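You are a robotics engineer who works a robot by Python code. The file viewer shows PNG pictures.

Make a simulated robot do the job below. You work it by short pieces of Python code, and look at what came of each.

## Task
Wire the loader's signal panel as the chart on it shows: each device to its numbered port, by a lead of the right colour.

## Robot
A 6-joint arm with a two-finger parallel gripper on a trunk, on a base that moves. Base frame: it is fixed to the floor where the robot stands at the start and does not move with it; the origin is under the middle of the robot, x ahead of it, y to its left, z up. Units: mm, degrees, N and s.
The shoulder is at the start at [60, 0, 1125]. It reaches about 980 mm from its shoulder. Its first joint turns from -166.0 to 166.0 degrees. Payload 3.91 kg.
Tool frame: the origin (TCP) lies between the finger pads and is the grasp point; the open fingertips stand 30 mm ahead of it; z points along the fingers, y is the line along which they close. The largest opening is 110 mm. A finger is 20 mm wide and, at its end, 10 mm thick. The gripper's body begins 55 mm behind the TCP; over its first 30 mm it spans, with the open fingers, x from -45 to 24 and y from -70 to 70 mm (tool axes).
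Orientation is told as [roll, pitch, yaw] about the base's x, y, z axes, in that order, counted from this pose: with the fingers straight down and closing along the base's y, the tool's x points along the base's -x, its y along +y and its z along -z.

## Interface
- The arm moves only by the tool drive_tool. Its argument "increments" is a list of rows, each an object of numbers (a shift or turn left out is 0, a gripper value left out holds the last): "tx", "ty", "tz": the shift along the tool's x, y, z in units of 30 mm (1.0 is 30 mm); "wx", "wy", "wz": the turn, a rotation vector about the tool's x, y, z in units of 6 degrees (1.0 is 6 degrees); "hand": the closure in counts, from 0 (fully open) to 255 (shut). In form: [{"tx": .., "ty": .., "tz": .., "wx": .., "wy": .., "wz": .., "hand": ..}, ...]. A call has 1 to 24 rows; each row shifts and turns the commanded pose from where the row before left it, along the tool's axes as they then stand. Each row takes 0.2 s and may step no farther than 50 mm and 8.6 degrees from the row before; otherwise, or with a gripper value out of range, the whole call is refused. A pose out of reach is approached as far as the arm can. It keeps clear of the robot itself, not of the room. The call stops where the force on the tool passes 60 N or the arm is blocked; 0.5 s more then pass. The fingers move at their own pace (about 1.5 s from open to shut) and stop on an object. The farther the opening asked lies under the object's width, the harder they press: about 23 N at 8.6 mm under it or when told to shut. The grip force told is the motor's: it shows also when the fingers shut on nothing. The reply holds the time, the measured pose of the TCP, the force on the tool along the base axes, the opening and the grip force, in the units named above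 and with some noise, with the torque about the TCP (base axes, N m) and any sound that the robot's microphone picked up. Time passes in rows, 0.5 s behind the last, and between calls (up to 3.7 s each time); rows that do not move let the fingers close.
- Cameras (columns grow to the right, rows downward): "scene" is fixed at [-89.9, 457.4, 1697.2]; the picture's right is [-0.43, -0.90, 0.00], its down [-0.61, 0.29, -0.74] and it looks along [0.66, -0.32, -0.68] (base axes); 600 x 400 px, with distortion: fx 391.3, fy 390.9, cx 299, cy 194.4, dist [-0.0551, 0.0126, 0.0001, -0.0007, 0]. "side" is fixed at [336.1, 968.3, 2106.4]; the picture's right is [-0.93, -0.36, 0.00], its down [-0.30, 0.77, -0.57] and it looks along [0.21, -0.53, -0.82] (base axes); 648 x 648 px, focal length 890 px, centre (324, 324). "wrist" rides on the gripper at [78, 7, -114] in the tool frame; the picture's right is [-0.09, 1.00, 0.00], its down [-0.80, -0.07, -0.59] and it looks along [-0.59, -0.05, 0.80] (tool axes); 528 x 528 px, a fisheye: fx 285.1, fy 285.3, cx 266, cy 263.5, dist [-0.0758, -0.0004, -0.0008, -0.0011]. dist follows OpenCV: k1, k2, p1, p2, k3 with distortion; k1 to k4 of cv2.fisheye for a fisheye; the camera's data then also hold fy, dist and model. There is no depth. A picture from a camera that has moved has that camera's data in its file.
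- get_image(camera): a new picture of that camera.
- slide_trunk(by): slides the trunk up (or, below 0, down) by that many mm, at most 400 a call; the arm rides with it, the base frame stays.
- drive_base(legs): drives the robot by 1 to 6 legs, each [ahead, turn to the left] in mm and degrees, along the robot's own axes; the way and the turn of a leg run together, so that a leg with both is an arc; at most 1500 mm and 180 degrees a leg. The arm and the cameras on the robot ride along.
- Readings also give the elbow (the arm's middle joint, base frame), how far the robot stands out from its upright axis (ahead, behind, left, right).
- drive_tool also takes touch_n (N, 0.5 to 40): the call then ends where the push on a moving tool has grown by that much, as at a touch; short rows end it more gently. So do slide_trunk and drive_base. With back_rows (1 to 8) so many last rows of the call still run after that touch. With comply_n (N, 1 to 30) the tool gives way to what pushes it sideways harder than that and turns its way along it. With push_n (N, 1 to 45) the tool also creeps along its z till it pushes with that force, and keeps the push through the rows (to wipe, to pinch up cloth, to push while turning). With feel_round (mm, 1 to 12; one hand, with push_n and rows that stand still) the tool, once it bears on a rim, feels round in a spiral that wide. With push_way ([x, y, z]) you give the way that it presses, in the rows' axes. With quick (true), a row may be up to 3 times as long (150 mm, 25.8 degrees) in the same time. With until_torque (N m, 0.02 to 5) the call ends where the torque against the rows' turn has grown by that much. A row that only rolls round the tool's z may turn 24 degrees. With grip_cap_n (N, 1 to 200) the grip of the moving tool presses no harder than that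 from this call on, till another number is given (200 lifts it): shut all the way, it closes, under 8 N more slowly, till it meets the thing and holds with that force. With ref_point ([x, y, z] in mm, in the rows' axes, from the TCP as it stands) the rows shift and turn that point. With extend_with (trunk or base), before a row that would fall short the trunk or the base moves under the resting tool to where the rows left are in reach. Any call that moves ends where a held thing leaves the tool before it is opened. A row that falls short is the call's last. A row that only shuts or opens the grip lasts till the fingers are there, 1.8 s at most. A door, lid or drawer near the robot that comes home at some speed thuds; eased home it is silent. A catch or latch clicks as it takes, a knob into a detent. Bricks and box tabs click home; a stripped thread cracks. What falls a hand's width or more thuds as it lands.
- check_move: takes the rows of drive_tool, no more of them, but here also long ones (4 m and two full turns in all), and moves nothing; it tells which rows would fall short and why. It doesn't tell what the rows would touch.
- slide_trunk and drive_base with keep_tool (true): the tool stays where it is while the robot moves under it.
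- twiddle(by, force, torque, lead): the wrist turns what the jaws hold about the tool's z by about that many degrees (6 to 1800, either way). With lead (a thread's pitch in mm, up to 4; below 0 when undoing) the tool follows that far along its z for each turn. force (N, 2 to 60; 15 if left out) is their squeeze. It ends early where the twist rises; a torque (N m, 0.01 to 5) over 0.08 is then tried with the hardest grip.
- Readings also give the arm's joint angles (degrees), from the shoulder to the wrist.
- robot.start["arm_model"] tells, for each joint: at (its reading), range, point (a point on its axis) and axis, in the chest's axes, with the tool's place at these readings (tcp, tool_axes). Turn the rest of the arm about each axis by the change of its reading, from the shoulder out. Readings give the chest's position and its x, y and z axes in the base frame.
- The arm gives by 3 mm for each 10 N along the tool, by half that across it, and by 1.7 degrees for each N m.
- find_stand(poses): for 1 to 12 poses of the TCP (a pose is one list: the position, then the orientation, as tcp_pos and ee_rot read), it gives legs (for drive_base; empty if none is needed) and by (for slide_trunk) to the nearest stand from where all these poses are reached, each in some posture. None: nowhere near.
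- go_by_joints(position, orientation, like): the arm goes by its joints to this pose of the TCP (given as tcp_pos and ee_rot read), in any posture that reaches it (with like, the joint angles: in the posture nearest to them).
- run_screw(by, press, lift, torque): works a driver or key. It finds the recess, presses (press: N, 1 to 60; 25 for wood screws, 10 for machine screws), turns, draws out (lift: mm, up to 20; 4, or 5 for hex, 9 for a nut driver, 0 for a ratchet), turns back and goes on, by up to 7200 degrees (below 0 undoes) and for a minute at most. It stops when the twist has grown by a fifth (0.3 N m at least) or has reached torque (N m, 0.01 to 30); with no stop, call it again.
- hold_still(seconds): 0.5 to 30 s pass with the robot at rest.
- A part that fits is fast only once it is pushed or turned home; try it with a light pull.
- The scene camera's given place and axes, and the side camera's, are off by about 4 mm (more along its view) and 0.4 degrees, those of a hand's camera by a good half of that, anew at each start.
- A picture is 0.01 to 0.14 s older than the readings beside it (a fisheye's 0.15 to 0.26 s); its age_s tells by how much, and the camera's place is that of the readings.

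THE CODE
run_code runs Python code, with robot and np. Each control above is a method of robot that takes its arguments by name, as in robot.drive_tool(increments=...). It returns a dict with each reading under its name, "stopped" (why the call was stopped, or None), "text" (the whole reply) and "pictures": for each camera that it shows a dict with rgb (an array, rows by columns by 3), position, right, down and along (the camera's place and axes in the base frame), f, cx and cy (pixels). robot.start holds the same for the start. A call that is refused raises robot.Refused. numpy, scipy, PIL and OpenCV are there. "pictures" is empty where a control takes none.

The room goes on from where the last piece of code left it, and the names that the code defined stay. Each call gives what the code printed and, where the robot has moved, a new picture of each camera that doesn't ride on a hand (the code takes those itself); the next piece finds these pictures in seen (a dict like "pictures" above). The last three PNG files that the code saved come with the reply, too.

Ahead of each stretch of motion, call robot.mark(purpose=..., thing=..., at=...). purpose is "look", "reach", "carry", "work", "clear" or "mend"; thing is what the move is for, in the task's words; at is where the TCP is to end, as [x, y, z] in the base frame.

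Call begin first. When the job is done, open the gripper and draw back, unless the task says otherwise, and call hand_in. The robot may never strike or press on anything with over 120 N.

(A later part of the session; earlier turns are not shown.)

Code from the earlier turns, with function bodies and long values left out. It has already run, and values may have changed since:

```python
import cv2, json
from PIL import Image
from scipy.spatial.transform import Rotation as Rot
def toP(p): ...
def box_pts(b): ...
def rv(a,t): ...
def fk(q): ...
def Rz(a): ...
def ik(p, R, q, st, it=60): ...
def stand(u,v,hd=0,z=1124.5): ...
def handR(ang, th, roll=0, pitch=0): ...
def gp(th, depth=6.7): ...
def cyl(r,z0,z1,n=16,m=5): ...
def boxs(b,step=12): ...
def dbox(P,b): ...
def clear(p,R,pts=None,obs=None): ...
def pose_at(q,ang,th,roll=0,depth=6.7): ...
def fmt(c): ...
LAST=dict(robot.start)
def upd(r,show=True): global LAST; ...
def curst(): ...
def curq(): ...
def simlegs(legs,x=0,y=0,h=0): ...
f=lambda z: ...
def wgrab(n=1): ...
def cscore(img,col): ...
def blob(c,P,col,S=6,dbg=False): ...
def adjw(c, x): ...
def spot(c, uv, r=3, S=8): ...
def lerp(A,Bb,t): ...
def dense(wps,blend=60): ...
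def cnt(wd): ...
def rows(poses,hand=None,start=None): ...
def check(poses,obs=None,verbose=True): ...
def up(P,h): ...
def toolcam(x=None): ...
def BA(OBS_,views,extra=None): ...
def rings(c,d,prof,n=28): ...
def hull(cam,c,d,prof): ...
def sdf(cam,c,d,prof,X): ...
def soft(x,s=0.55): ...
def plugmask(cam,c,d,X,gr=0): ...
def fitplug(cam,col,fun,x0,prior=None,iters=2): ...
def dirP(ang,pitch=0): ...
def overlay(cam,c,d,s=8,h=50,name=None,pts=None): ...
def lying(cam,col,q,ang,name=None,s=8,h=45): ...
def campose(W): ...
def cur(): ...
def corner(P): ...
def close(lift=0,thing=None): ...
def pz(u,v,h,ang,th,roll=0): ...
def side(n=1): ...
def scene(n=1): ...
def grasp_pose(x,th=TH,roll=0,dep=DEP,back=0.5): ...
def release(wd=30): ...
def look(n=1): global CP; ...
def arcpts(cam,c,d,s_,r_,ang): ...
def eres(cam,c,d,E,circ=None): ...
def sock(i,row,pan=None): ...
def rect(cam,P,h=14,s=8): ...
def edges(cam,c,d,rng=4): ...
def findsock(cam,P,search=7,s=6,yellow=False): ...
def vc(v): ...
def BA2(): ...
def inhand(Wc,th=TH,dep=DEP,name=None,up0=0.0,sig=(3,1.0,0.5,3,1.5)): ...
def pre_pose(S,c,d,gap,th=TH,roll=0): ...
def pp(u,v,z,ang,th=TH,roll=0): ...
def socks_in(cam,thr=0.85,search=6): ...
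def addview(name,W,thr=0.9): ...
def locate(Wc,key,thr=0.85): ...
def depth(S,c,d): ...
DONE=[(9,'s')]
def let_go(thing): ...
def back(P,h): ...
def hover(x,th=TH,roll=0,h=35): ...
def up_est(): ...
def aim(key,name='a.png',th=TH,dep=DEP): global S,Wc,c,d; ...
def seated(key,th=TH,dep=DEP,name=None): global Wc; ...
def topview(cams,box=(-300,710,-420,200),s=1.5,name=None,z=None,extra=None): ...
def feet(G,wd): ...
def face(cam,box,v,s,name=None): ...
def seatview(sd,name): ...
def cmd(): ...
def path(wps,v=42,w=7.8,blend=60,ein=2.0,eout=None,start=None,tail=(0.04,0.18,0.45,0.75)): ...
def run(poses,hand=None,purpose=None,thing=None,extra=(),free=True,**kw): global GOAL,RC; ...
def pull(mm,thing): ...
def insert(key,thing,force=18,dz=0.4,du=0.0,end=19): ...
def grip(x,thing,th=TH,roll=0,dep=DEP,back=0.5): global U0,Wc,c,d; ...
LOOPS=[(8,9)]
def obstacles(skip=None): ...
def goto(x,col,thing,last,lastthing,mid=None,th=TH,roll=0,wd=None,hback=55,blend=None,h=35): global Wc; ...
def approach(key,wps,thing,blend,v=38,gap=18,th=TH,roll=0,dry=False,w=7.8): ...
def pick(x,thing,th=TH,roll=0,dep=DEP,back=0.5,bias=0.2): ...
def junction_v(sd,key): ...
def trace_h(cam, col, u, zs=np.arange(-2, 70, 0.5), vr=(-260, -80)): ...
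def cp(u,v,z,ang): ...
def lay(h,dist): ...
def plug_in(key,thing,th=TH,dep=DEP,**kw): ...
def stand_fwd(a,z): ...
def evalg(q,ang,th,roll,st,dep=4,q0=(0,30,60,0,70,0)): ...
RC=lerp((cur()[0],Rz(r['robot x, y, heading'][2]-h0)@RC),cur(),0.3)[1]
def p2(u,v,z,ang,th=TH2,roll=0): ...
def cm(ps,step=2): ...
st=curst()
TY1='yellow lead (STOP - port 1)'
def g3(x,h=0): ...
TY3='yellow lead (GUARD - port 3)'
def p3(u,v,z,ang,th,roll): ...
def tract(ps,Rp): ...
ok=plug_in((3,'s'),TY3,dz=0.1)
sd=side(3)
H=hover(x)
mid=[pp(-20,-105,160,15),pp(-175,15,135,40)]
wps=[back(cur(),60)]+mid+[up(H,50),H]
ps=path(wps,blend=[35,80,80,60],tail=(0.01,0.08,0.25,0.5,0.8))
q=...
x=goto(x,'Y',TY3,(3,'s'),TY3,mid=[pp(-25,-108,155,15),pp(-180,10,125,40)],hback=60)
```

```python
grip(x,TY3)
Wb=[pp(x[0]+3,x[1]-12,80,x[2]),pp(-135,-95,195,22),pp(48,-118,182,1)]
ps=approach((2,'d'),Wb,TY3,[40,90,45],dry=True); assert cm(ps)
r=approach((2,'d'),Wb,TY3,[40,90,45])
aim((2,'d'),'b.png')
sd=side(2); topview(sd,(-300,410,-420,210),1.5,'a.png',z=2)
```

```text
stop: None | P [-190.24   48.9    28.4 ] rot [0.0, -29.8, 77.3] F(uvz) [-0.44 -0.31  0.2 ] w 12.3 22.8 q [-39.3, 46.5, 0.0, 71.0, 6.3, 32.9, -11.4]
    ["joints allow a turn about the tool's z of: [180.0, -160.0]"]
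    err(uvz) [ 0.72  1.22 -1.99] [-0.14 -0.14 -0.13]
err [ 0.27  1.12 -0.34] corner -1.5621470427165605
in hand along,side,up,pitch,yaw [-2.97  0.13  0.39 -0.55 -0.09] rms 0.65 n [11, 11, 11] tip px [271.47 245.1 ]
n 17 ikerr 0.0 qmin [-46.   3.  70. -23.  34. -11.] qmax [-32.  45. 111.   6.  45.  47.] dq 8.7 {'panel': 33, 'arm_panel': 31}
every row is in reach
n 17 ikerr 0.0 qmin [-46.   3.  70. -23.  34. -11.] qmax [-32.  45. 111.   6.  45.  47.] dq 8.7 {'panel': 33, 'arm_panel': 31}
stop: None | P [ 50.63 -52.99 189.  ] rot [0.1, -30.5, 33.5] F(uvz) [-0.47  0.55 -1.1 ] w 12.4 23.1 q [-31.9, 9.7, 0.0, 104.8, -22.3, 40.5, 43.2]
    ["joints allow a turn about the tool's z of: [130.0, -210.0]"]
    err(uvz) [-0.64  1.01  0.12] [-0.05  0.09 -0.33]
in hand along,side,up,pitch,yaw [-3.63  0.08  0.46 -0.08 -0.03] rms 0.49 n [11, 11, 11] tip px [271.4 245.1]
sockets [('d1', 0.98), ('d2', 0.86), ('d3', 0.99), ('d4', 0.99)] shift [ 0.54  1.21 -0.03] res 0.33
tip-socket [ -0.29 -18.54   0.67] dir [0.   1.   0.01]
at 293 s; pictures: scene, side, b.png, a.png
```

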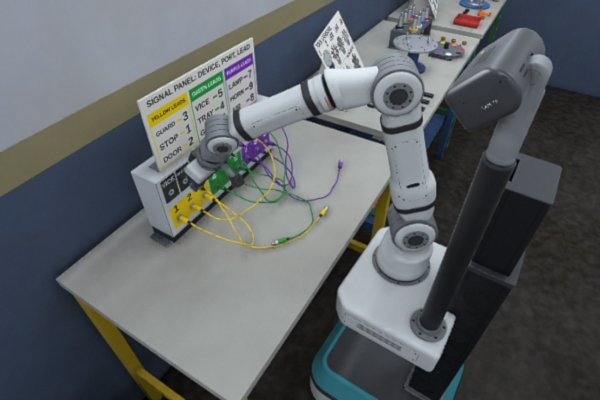

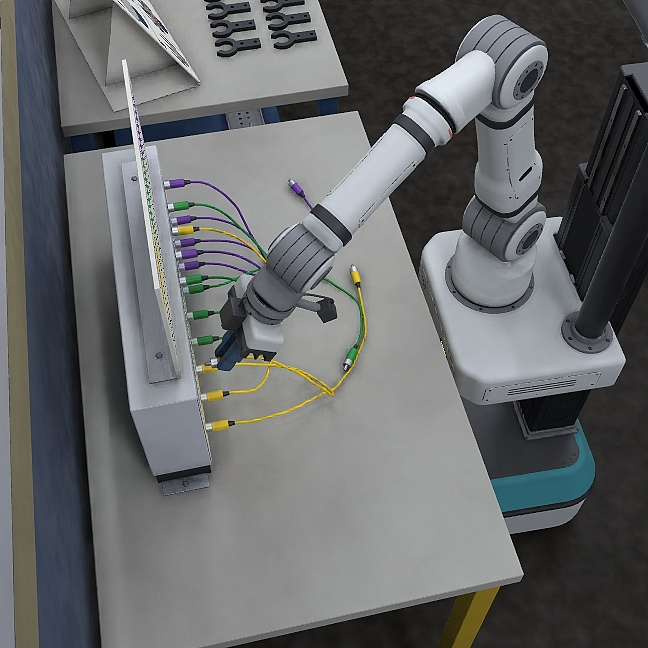

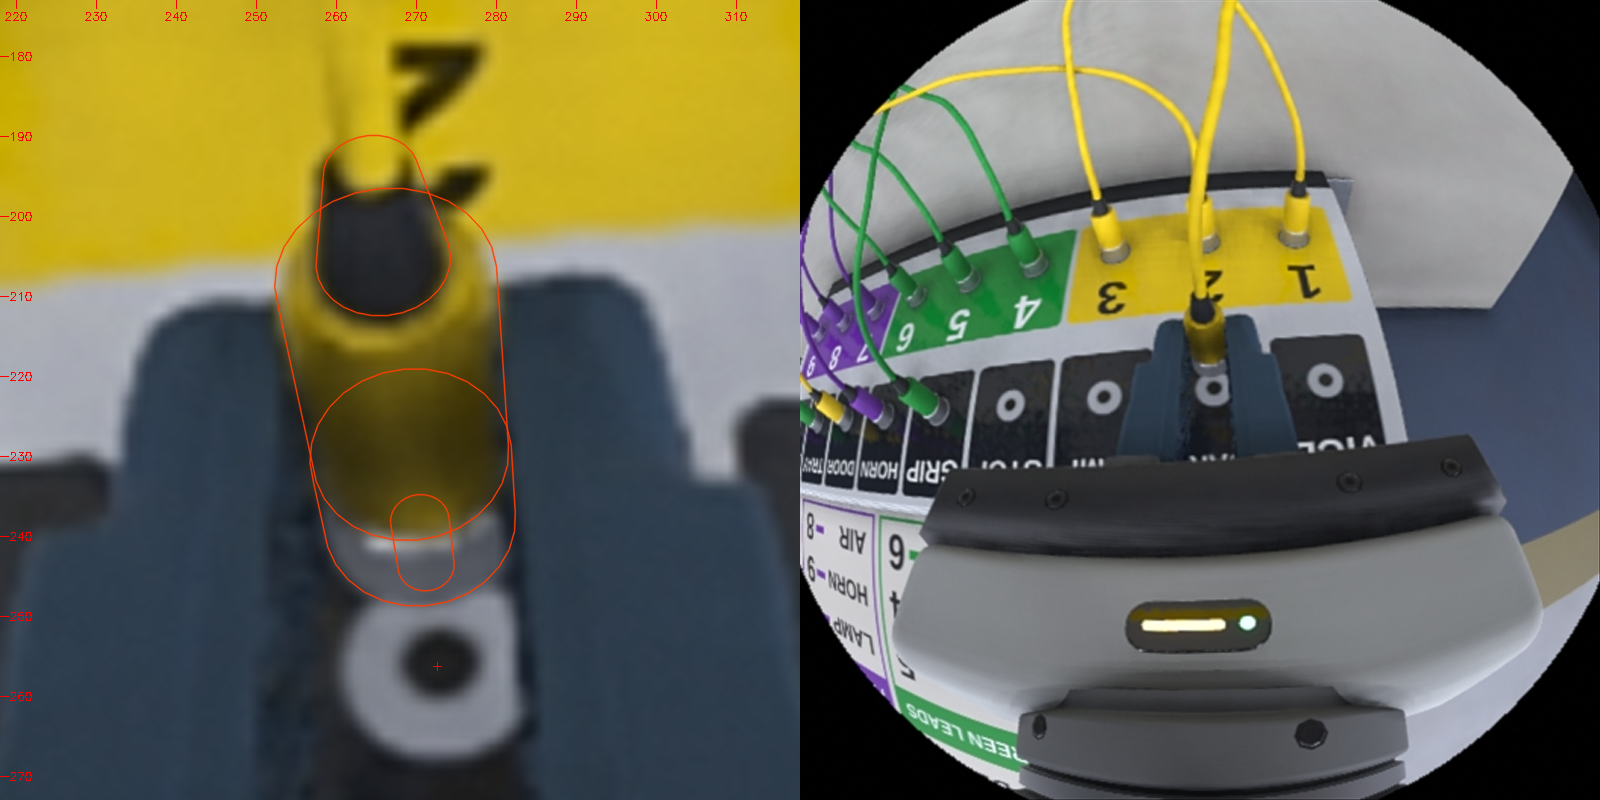

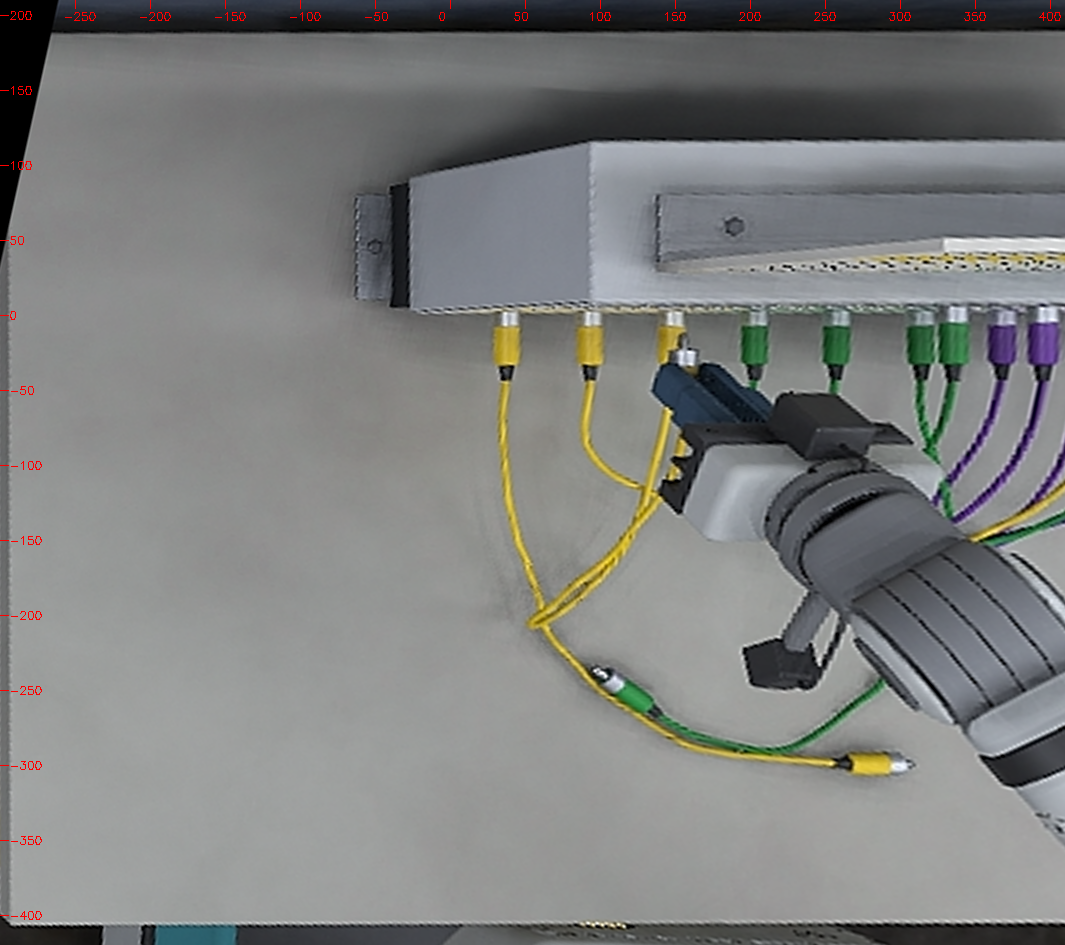

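```python
ok=plug_in((2,'d'),TY3,dz=0.3)
sd=side(3); print(ok,[(k,junction_v(sd,k)) for k in DONE[-3:]])
if ok: LOOPS.append((3,2))
topview(sd,(-100,610,-420,110),1.8,'a.png',z=2)
```

```text
stop: stopped in row 14: the force on the tool changed by as much as was asked; the commanded pose now lies on the row's line, as far along as the tool got | P [ 52.37 -28.33 190.5 ] rot [-0.1, -30.0, 33.6] F(uvz) [ 0.42 -6.05  2.2 ] w 12.3 22.7 q [-30.4, 13.0, 0.0, 100.3, -20.7, 41.6, 40.4]
    ["joints allow a turn about the tool's z of: [130.0, -210.0]", 'heard: snap', "stopped in row 14: the force on the tool changed by as much as was asked; the commanded pose now lies on the row's line, as far along as the tool got"]
    err(uvz) [  0.74 -13.22   1.59] [-0.53 -0.11 -0.23]
in hand along,side,up,pitch,yaw [-3.31  0.02  0.39 -0.23 -0.09] rms 0.7 n [11, 11, 11] tip px [271.27 245.12]
sockets [('d1', 0.99), ('d3', 0.99), ('d4', 0.99)] shift [ 0.94 -0.09  0.12] res 0.06
TARGET SOCKET NOT SEEN
seat [0.14 7.28 0.9 ]
stop: None | P [ 52.73 -28.69 190.1 ] rot [0.3, -30.7, 33.8] F(uvz) [0.91 1.55 2.6 ] w 12.3 22.9 q [-30.4, 12.5, 0.0, 101.1, -21.0, 40.5, 40.5]
    ["joints allow a turn about the tool's z of: [130.0, -210.0]"]
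    err(uvz) [ 0.79  3.71 -0.02] [0.17 0.23 0.17]
in hand along,side,up,pitch,yaw [-3.34  0.02  0.43 -0.05 -0.05] rms 0.65 n [11, 11, 11] tip px [271.31 245.29]
sockets [('d1', 0.99), ('d3', 0.99), ('d4', 0.99)] shift [ 0.78 -0.15  0.67] res 0.1
TARGET SOCKET NOT SEEN
seat [0.09 7.18 1.09]
True [((1, 's'), -8.4), ((3, 's'), -5.6), ((2, 'd'), -8.6)]
at 297 s; pictures: scene, side, b.png, a.png
```

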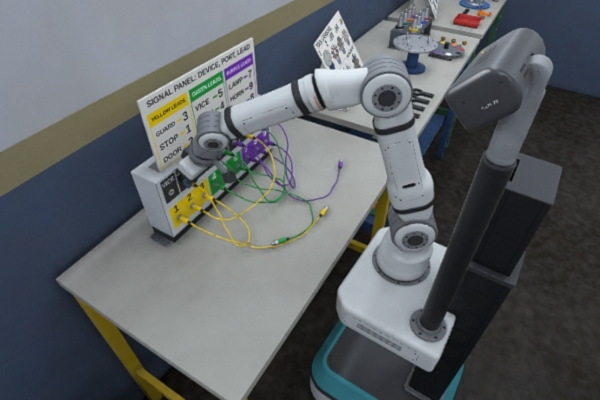

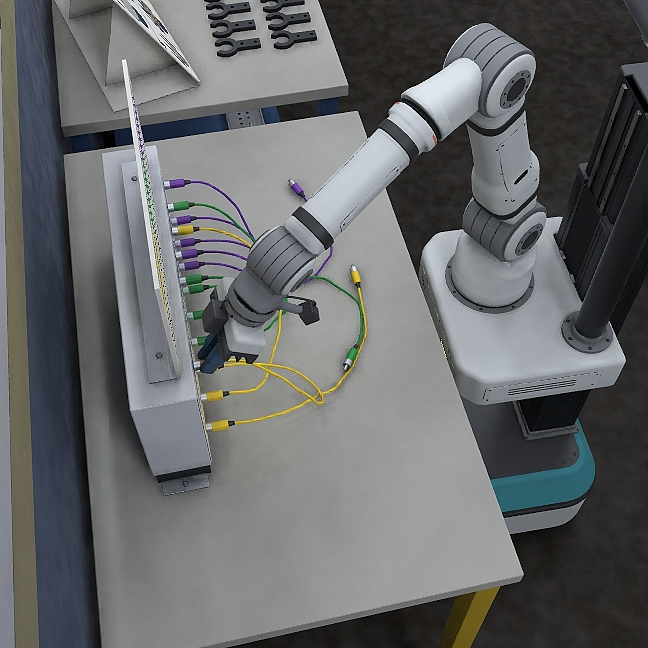

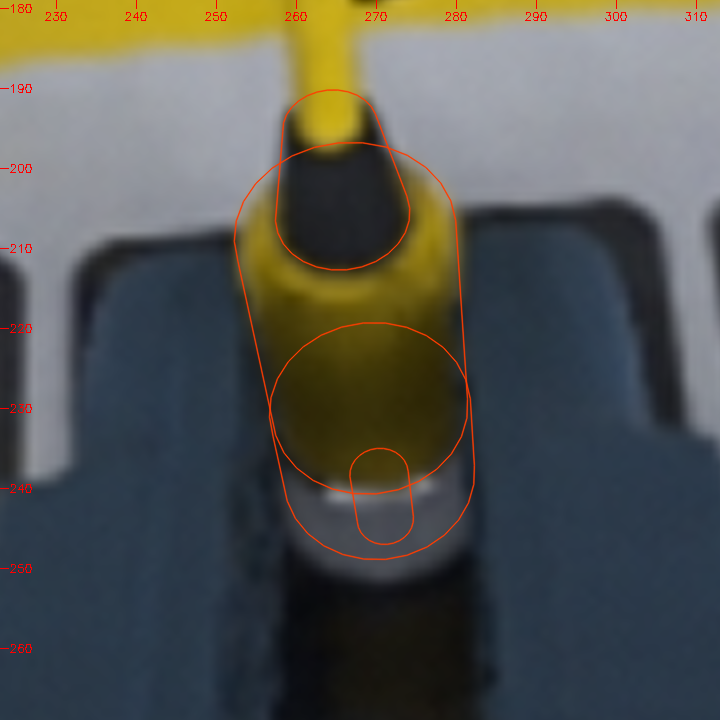

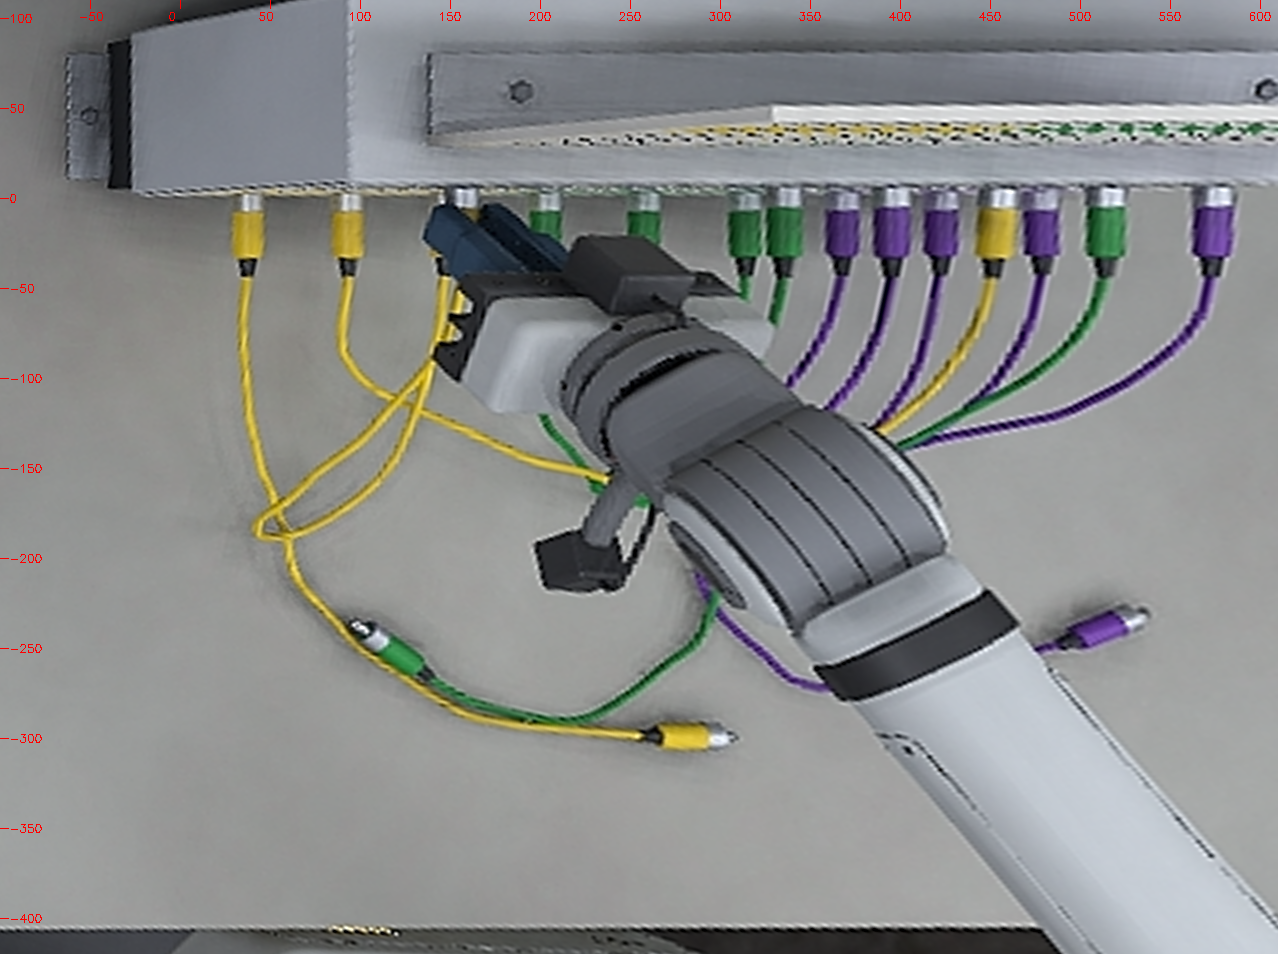

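```python
xY=lying(sd,'Y',[282,-299],-92)+np.array([1,0.7,0]); xG=lying(sd,'G',[120,-253],48)+np.array([1,0.7,0]); xP=np.array([513,-238,-72.])
print([ (j['range']) for j in robot.start['arm_model']['joints']] if 'joints' in robot.start['arm_model'] else robot.start['arm_model'])
print({k:v for k,v in LAST.items() if k not in('pictures','text')})
```

```text
plug [ 274.1  -298.06  -90.15] rms 0.131 grow 0.04
plug [ 119.19 -252.85   53.9 ] rms 0.123 grow -0.08
{'at': [32.88, -3.37, 0.0, 111.46, 0.0, 71.91, -32.88], 'range': [[-164.0, 164.0], [-84.0, 118.0], [0.0, 0.0], [2.0, 147.0], [-164.0, 164.0], [-115.0, 115.0], [-172.0, 172.0]], 'point': [[60.0, 0.0, -159.8], [60.0, 0.0, 0.2], [54.0, 3.8, 119.9], [71.9, -7.7, 401.7], [176.3, -75.2, 400.9], [377.1, -205.0, 322.7], [377.1, -205.0, 252.7]], 'axis': [[0.0, 0.0, -1.0], [0.5429, 0.8398, 0.0], [0.0, 0.0, 0.0], [0.5429, 0.8398, 0.0], [0.7983, -0.516, -0.3105], [0.5429, 0.8398, 0.0], [0.0, 0.0, -1.0]], 'slides': [False, False, False, False, False, False, False], 'tcp': [377.1, -205.0, 117.7], 'tool_axes': [[-1.0, -0.0001, 0.0], [-0.0001, 1.0, 0.0], [0.0, 0.0, -1.0]]}
{'stopped': None, 't': 297.3, 'tcp_pos': [729.4, 381.7, 1052.6], 'ee_rot': [0.3, -30.7, 33.8], 'ft_force': [1.8, 0.1, 2.6], 'wrist_torque': [0.05, -0.12, -0.05], 'width': 12.3, 'gripper_force': 22.9, 'joint angles': [-30.4, 12.5, 0.0, 101.1, -21.0, 40.5, 40.5], 'elbow': [473.4, 12.0, 1341.4], "joints allow a turn about the tool's z of": [130.0, -210.0], 'trunk travel left (down, up)': [-385.0, 225.0], 'robot x, y, heading': [368.4, -125.3, 31.3], 'stands out': [601.0, 260.0, 303.0, 263.0], 'chest position': [363.8, -127.3, 960.4], 'chest axes': [[0.8563, 0.5165, -0.0001], [-0.5165, 0.8563, 0.0], [0.0001, 0.0001, 1.0]]}
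at 297 s; pictures: none, as the robot has not moved
```

```python
def as_pose(P):
    R0=np.diag([-1,1,-1.]); e=Rot.from_matrix(P[1]@R0.T).as_euler('xyz',degrees=True); return [float(v) for v in np.r_[P[0],e]]
print(as_pose(cur()))
PS={'Y':grasp_pose(xY),'G':grasp_pose(xG),'P':grasp_pose(xP),'d4':pp(155,-20,165,0),'d1':pp(-1,-20,165,0),'d3':pp(103,-20,165,0),'Yh':pp(200,-250,200,-50),'Gh':pp(60,-200,220,20),'Ph':pp(330,-190,250,-20)}
for a in (-100,-130,-160,-190):
    s_=stand_fwd(a,960.4); print(a)
    for k,P in PS.items():
        best=None
        for j7 in (-90,0,90):
            for q4 in (-60,0,60):
                qq,e,pts=ik(*P,[0,10,110,q4,40,j7],s_)
                if e<0.1 and qq[4]>0 and (best is None or abs(qq[3])<abs(best[3])): best=qq
        print('   ',k,None if best is None else best.round())
print(robot.find_stand(poses=[as_pose(P) for P in PS.values()])['text'])
```

```text
[729.0897760434952, 382.1983505176453, 1052.7164651007024, 0.2651017749516338, -30.704856228305953, 33.84266466519502]
-100
    Y [-20.  12. 132. -37.  53. 134.]
    G [-13.   8. 137.  60.  23. -97.]
    P [ 17.  15. 127. -53.  30.  98.]
    d4 [-15.  20.  91. -10.  41.  19.]
    d1 [-30.  28.  78. -18.  48.  37.]
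    d3 [-21.  22.  88. -13.  43.  26.]
    Yh [-28.  -5. 116. -32.  65.  89.]
    Gh [-29.  -2. 110.  -5.  43.  10.]
    Ph [  1.  -7. 111. -11.  49.  22.]
-130
    Y [-18.  15. 127. -37.  54. 132.]
    G [-12.  11. 132.  57.  25. -95.]
    P [ 16.  18. 122. -51.  32.  96.]
    d4 [-14.  24.  84.  -9.  43.  17.]
    d1 [-29.  32.  72. -17.  50.  34.]
    d3 [-19.  26.  81. -12.  44.  24.]
    Yh [-26.  -1. 112. -32.  64.  87.]
    Gh [-27.   2. 106.  -4.  43.   7.]
    Ph [  1.  -3. 106. -11.  49.  22.]
-160
    Y [-17.  18. 122. -36.  55. 130.]
    G [-11.  15. 127.  54.  26. -92.]
    P [ 15.  21. 116. -48.  33.  94.]
    d4 [-14.  28.  78.  -8.  45.  16.]
    d1 [-28.  36.  64. -15.  53.  32.]
    d3 [-19.  30.  74. -11.  47.  22.]
    Yh [-24.   3. 107. -32.  64.  85.]
    Gh [-25.   5. 101.  -2.  43.   4.]
    Ph [  1.   1. 102. -11.  49.  22.]
-190
    Y [-16.  21. 117. -36.  56. 128.]
    G [-10.  18. 122.  51.  27. -90.]
    P [ 14.  25. 111. -46.  35.  92.]
    d4 [-13.  33.  70.  -7.  48.  14.]
    d1 [-26.  41.  55. -14.  56.  29.]
    d3 [-18.  35.  67. -10.  50.  20.]
    Yh [-23.   7. 103. -32.  63.  83.]
    Gh [-24.   9.  97.  -1.  44.   2.]
    Ph [  0.   5.  97. -11.  50.  22.]
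legs: []
by: -100.0
at 297 s; pictures: scene, side
```

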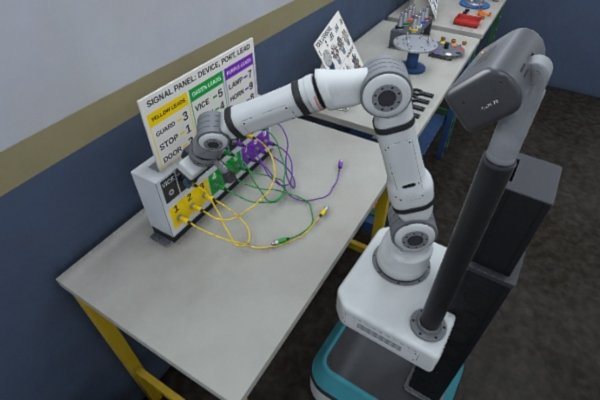

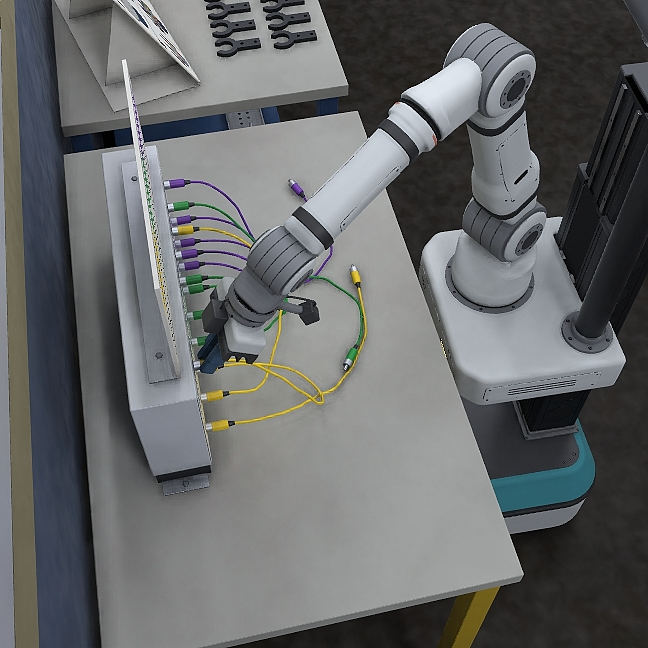

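```python
let_go(TY3)
ps=path([back(cur(),50)],v=25,tail=(0.2,0.6)); r=run(ps,purpose='clear',thing=TY3)
h0=LAST['robot x, y, heading'][2]; hv=np.array([np.cos(np.radians(h0)),np.sin(np.radians(h0)),0])
robot.mark(purpose='reach',thing=TY1,at=[round(float(v),1) for v in cur()[0]-160*hv])
r=upd(robot.drive_base(legs=[[-160,0]]))
dh=LAST['robot x, y, heading'][2]-h0; print(LAST['robot x, y, heading'],LAST['chest position'],dh)
RC=lerp((cur()[0],Rz(dh)@RC),cur(),0.3)[1]
sd=side(3); topview(sd,(-100,610,-420,110),1.8,'a.png',z=2)
print([(k,junction_v(sd,k)) for k in DONE])
```

```text
stop: None | P [ 52.57 -29.3  188.6 ] rot [-0.2, -30.4, 34.0] F(uvz) [-0.28 -0.06 -0.1 ] w 28.6 0.1 q [-30.6, 12.6, 0.0, 101.2, -21.2, 40.8, 40.7]
    ['mean force: [0.78, 0.69, 1.02]', "joints allow a turn about the tool's z of: [130.0, -210.0]"]
stop: None | P [ 51.52 -56.35 229.9 ] rot [-0.2, -30.5, 34.0] F(uvz) [-0.11  0.19  0.4 ] w 28.6 0.1 q [-32.1, 7.8, 0.0, 100.6, -20.1, 46.3, 39.9]
    ["joints allow a turn about the tool's z of: [130.0, -210.0]"]
    err(uvz) [-1.04 -1.74 -1.83] [ 0.1  0.  -0. ]
stop: None | P [  44.31 -222.18  231.  ] rot [-0.1, -30.4, 34.1] F(uvz) [ 1.   -0.66  0.9 ] w 28.6 0.1 q [-32.1, 7.8, 0.0, 100.6, -20.1, 46.3, 39.9]
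[224.5, -211.9, 31.0] [221.8, -213.5, 959.7] -0.3000000000000007
[((9, 's'), -7.9), ((8, 's'), -7.6), ((9, 'd'), -7.7), ((7, 's'), -7.7), ((5, 's'), -8.4), ((4, 's'), -8.1), ((6, 's'), -8.0), ((5, 'd'), -8.4), ((8, 'd'), -7.9), ((6, 'd'), -8.0), ((7, 'd'), -8.4), ((2, 's'), -8.1), ((1, 's'), -8.3), ((3, 's'), -5.4), ((2, 'd'), -8.6)]
at 301 s; pictures: scene, side, a.png
```

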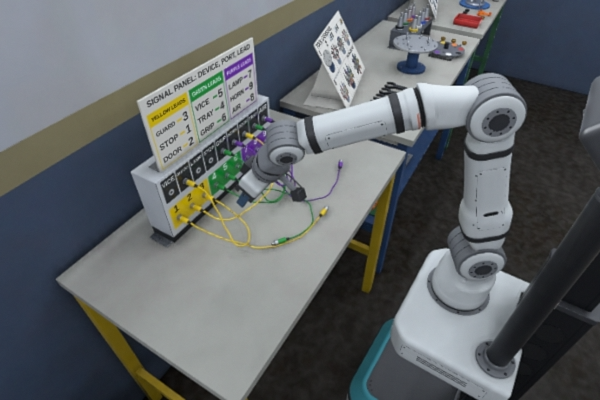

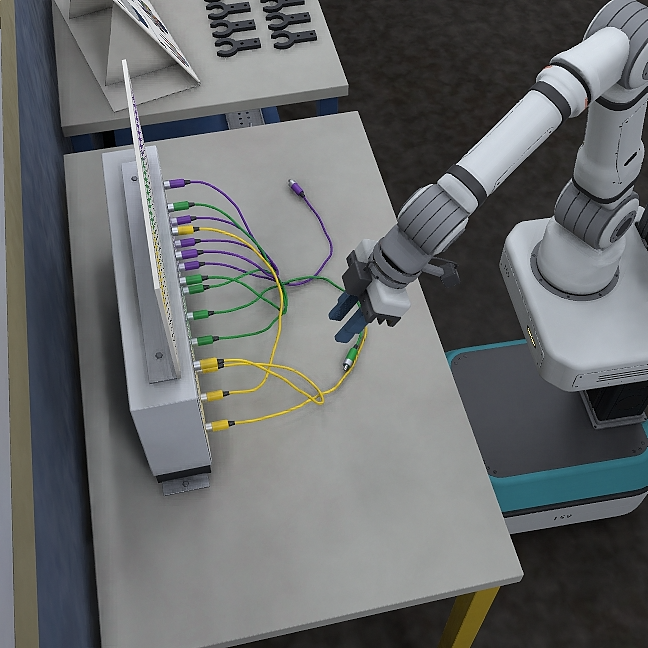

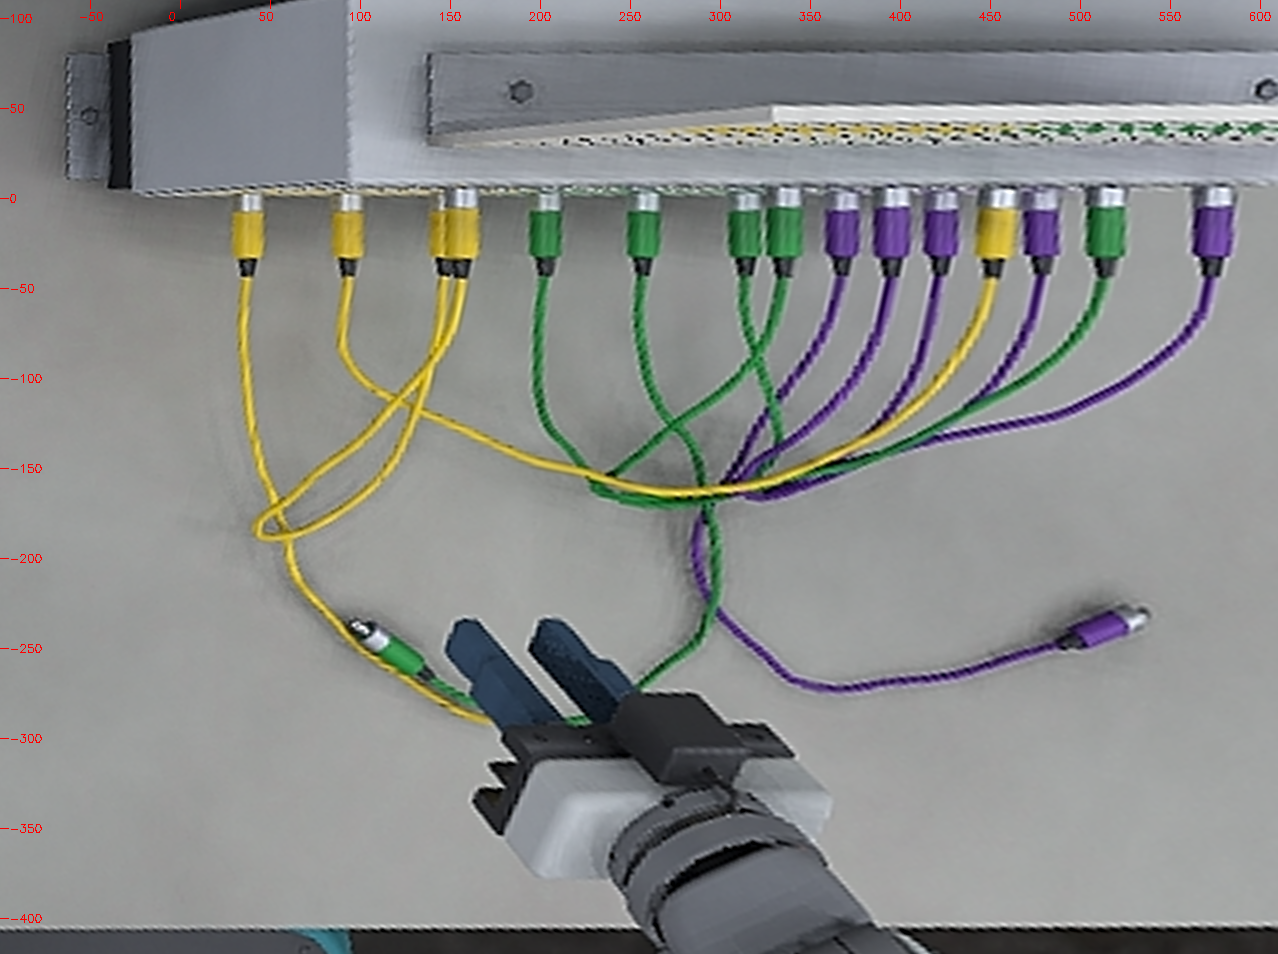

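```python
x=xY.copy(); H=hover(x)
ps=path([pp(235,-290,125,-72),up(H,40),H],blend=[70,35],tail=(0.01,0.08,0.25,0.5,0.8)); em,wo=check(ps,obstacles()); assert cm(ps+[grasp_pose(x)]*2) and em<1 and min(list(wo.values())+[99])>4
r=run(ps,hand={2:cnt(24)},purpose='reach',thing=TY1)
Wc=look(2); x=lying(Wc,'Y',x,x[2])
a=topview(Wc,(x[0]-70,x[0]+70,x[1]-60,x[1]+60),6,None,z=5,extra=feet(grasp_pose(x),24)); b=cv2.resize(Wc['rgb'],(a.shape[0],)*2,interpolation=cv2.INTER_CUBIC)
Image.fromarray(np.hstack([a,b])).save('a.png')
```

```text
n 17 ikerr 0.0 qmin [-32.   6. 101. -35.  47.  44.] qmax [-17.  16. 118. -22.  64. 126.] dq 8.7 {'loopB5': 37, 'loopB8': 37, 'loopB7': 37}
every row is in reach
stop: None | P [ 265.59 -296.28   64.4 ] rot [0.1, -29.7, -56.4] F(uvz) [ 0.64  0.06 -0.6 ] w 24.7 0.1 q [-16.4, 15.8, 0.0, 118.2, -34.3, 58.9, 125.3]
    ["joints allow a turn about the tool's z of: [40.0, -290.0]"]
    err(uvz) [ 0.91  1.06 -0.38] [0.09 0.3  0.18]
plug [ 275.8  -298.21  -89.9 ] rms 0.086 grow -0.49
at 305 s; pictures: scene, side, a.png
```

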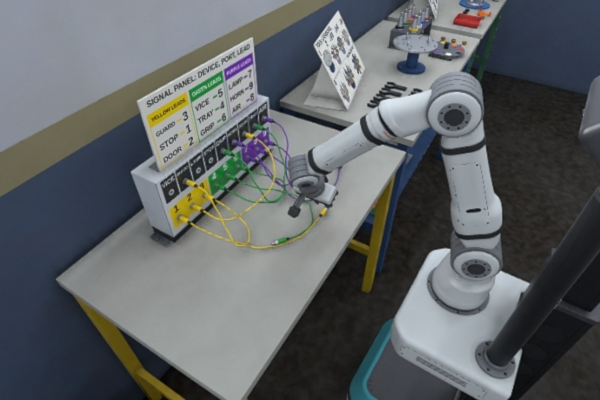

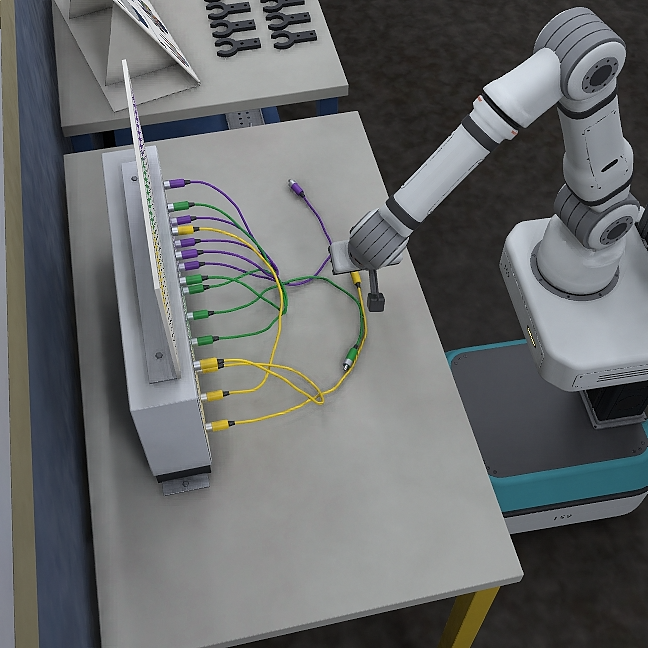

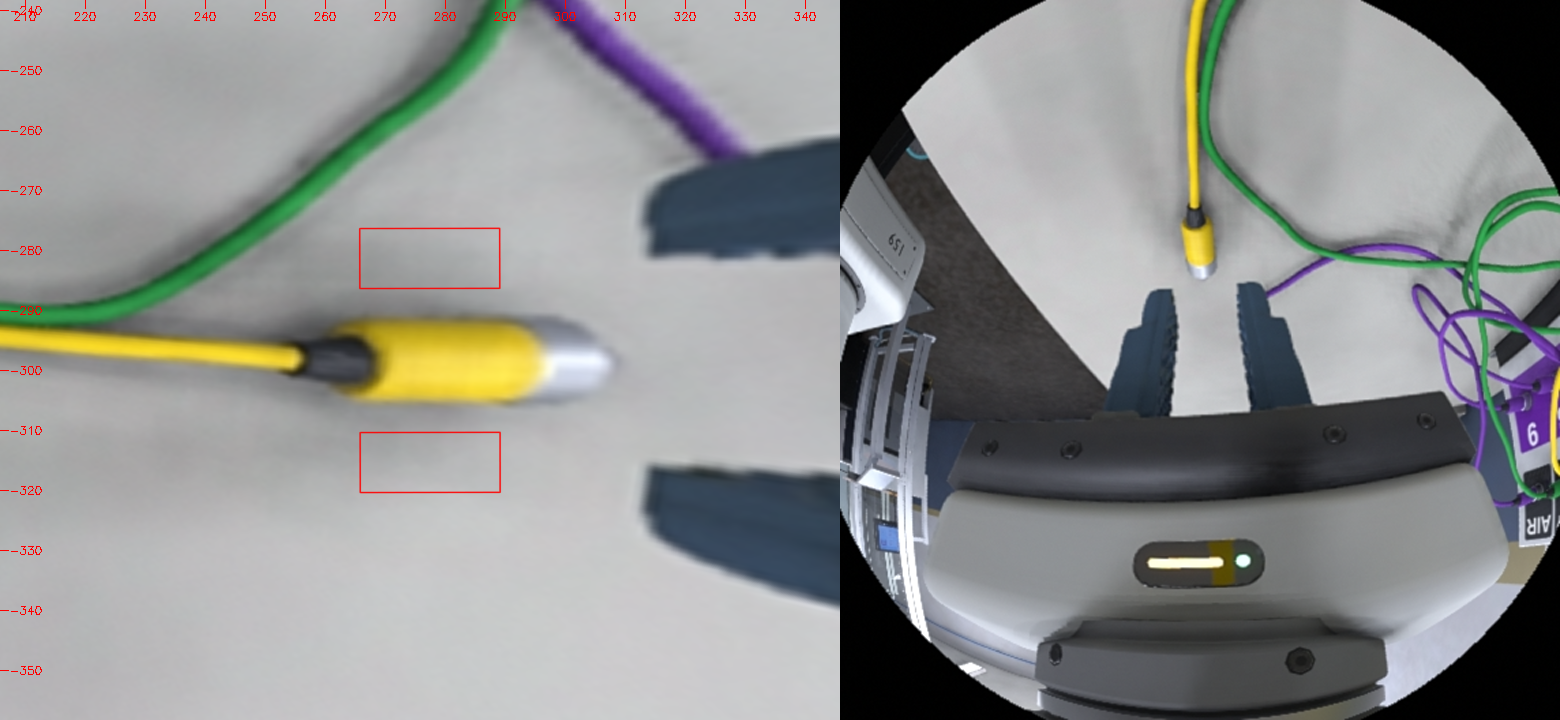

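```python
grip(x,TY1)
Wb=[pp(x[0]-16,x[1]+4,80,x[2]),pp(190,-235,215,-45),pp(155,-122,195,-3)]
ps=approach((4,'d'),Wb,TY1,[40,80,45],dry=True,v=34); assert cm(ps)
r=approach((4,'d'),Wb,TY1,[40,80,45],v=34)
aim((4,'d'),'b.png')
sd=side(2); topview(sd,(-100,610,-420,110),1.8,'a.png',z=2)
```

```text
stop: None | P [ 264.68 -297.47   30.7 ] rot [0.0, -29.8, -56.3] F(uvz) [ 0.61 -0.17  0.2 ] w 12.6 23.2 q [-16.6, 18.8, 0.0, 120.3, -36.2, 54.8, 129.0]
    ["joints allow a turn about the tool's z of: [40.0, -300.0]"]
    err(uvz) [-0.71  0.75  1.05] [-0.    0.2  -0.02]
err [-0.09  0.82  1.11] corner -0.11466598191589128
in hand along,side,up,pitch,yaw [ 0.3   0.26 -0.27  0.33 -0.04] rms 0.67 n [11, 11, 11] tip px [272.03 247.14]
n 20 ikerr 0.0 qmin [-23.   6.  81. -35.  44.  16.] qmax [-14.  26. 119.  -8.  65. 128.] dq 11.4 {'panel': 36, 'plugd5': 16, 'loopA5': 23, 'loopB5': 37, 'loopB8': 36, 'loopB7': 36}
every row is in reach
n 20 ikerr 0.0 qmin [-23.   6.  81. -35.  44.  16.] qmax [-14.  26. 119.  -8.  65. 128.] dq 11.4 {'panel': 36, 'plugd5': 16, 'loopA5': 23, 'loopB5': 37, 'loopB8': 36, 'loopB7': 36}
stop: None | P [153.26 -57.57 188.7 ] rot [-0.1, -29.7, 34.0] F(uvz) [ 0.61  0.56 -0.1 ] w 13.0 22.6 q [-14.1, 25.9, 0.0, 81.4, -8.1, 43.7, 15.6]
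    ["joints allow a turn about the tool's z of: [150.0, -180.0]"]
    err(uvz) [-2.38 -0.99 -0.97] [ 0.03 -0.09  0.13]
in hand along,side,up,pitch,yaw [-0.42  0.22 -0.39 -0.57 -0.32] rms 0.59 n [11, 11, 11] tip px [271.6  245.81]
sockets [('d1', 0.98), ('d3', 0.99), ('d4', 0.97)] shift [0.42 0.98 0.65] res 0.17
tip-socket [ -2.34 -20.58  -1.91] dir [-0.    1.   -0.02]
at 311 s; pictures: scene, side, b.png, a.png
```

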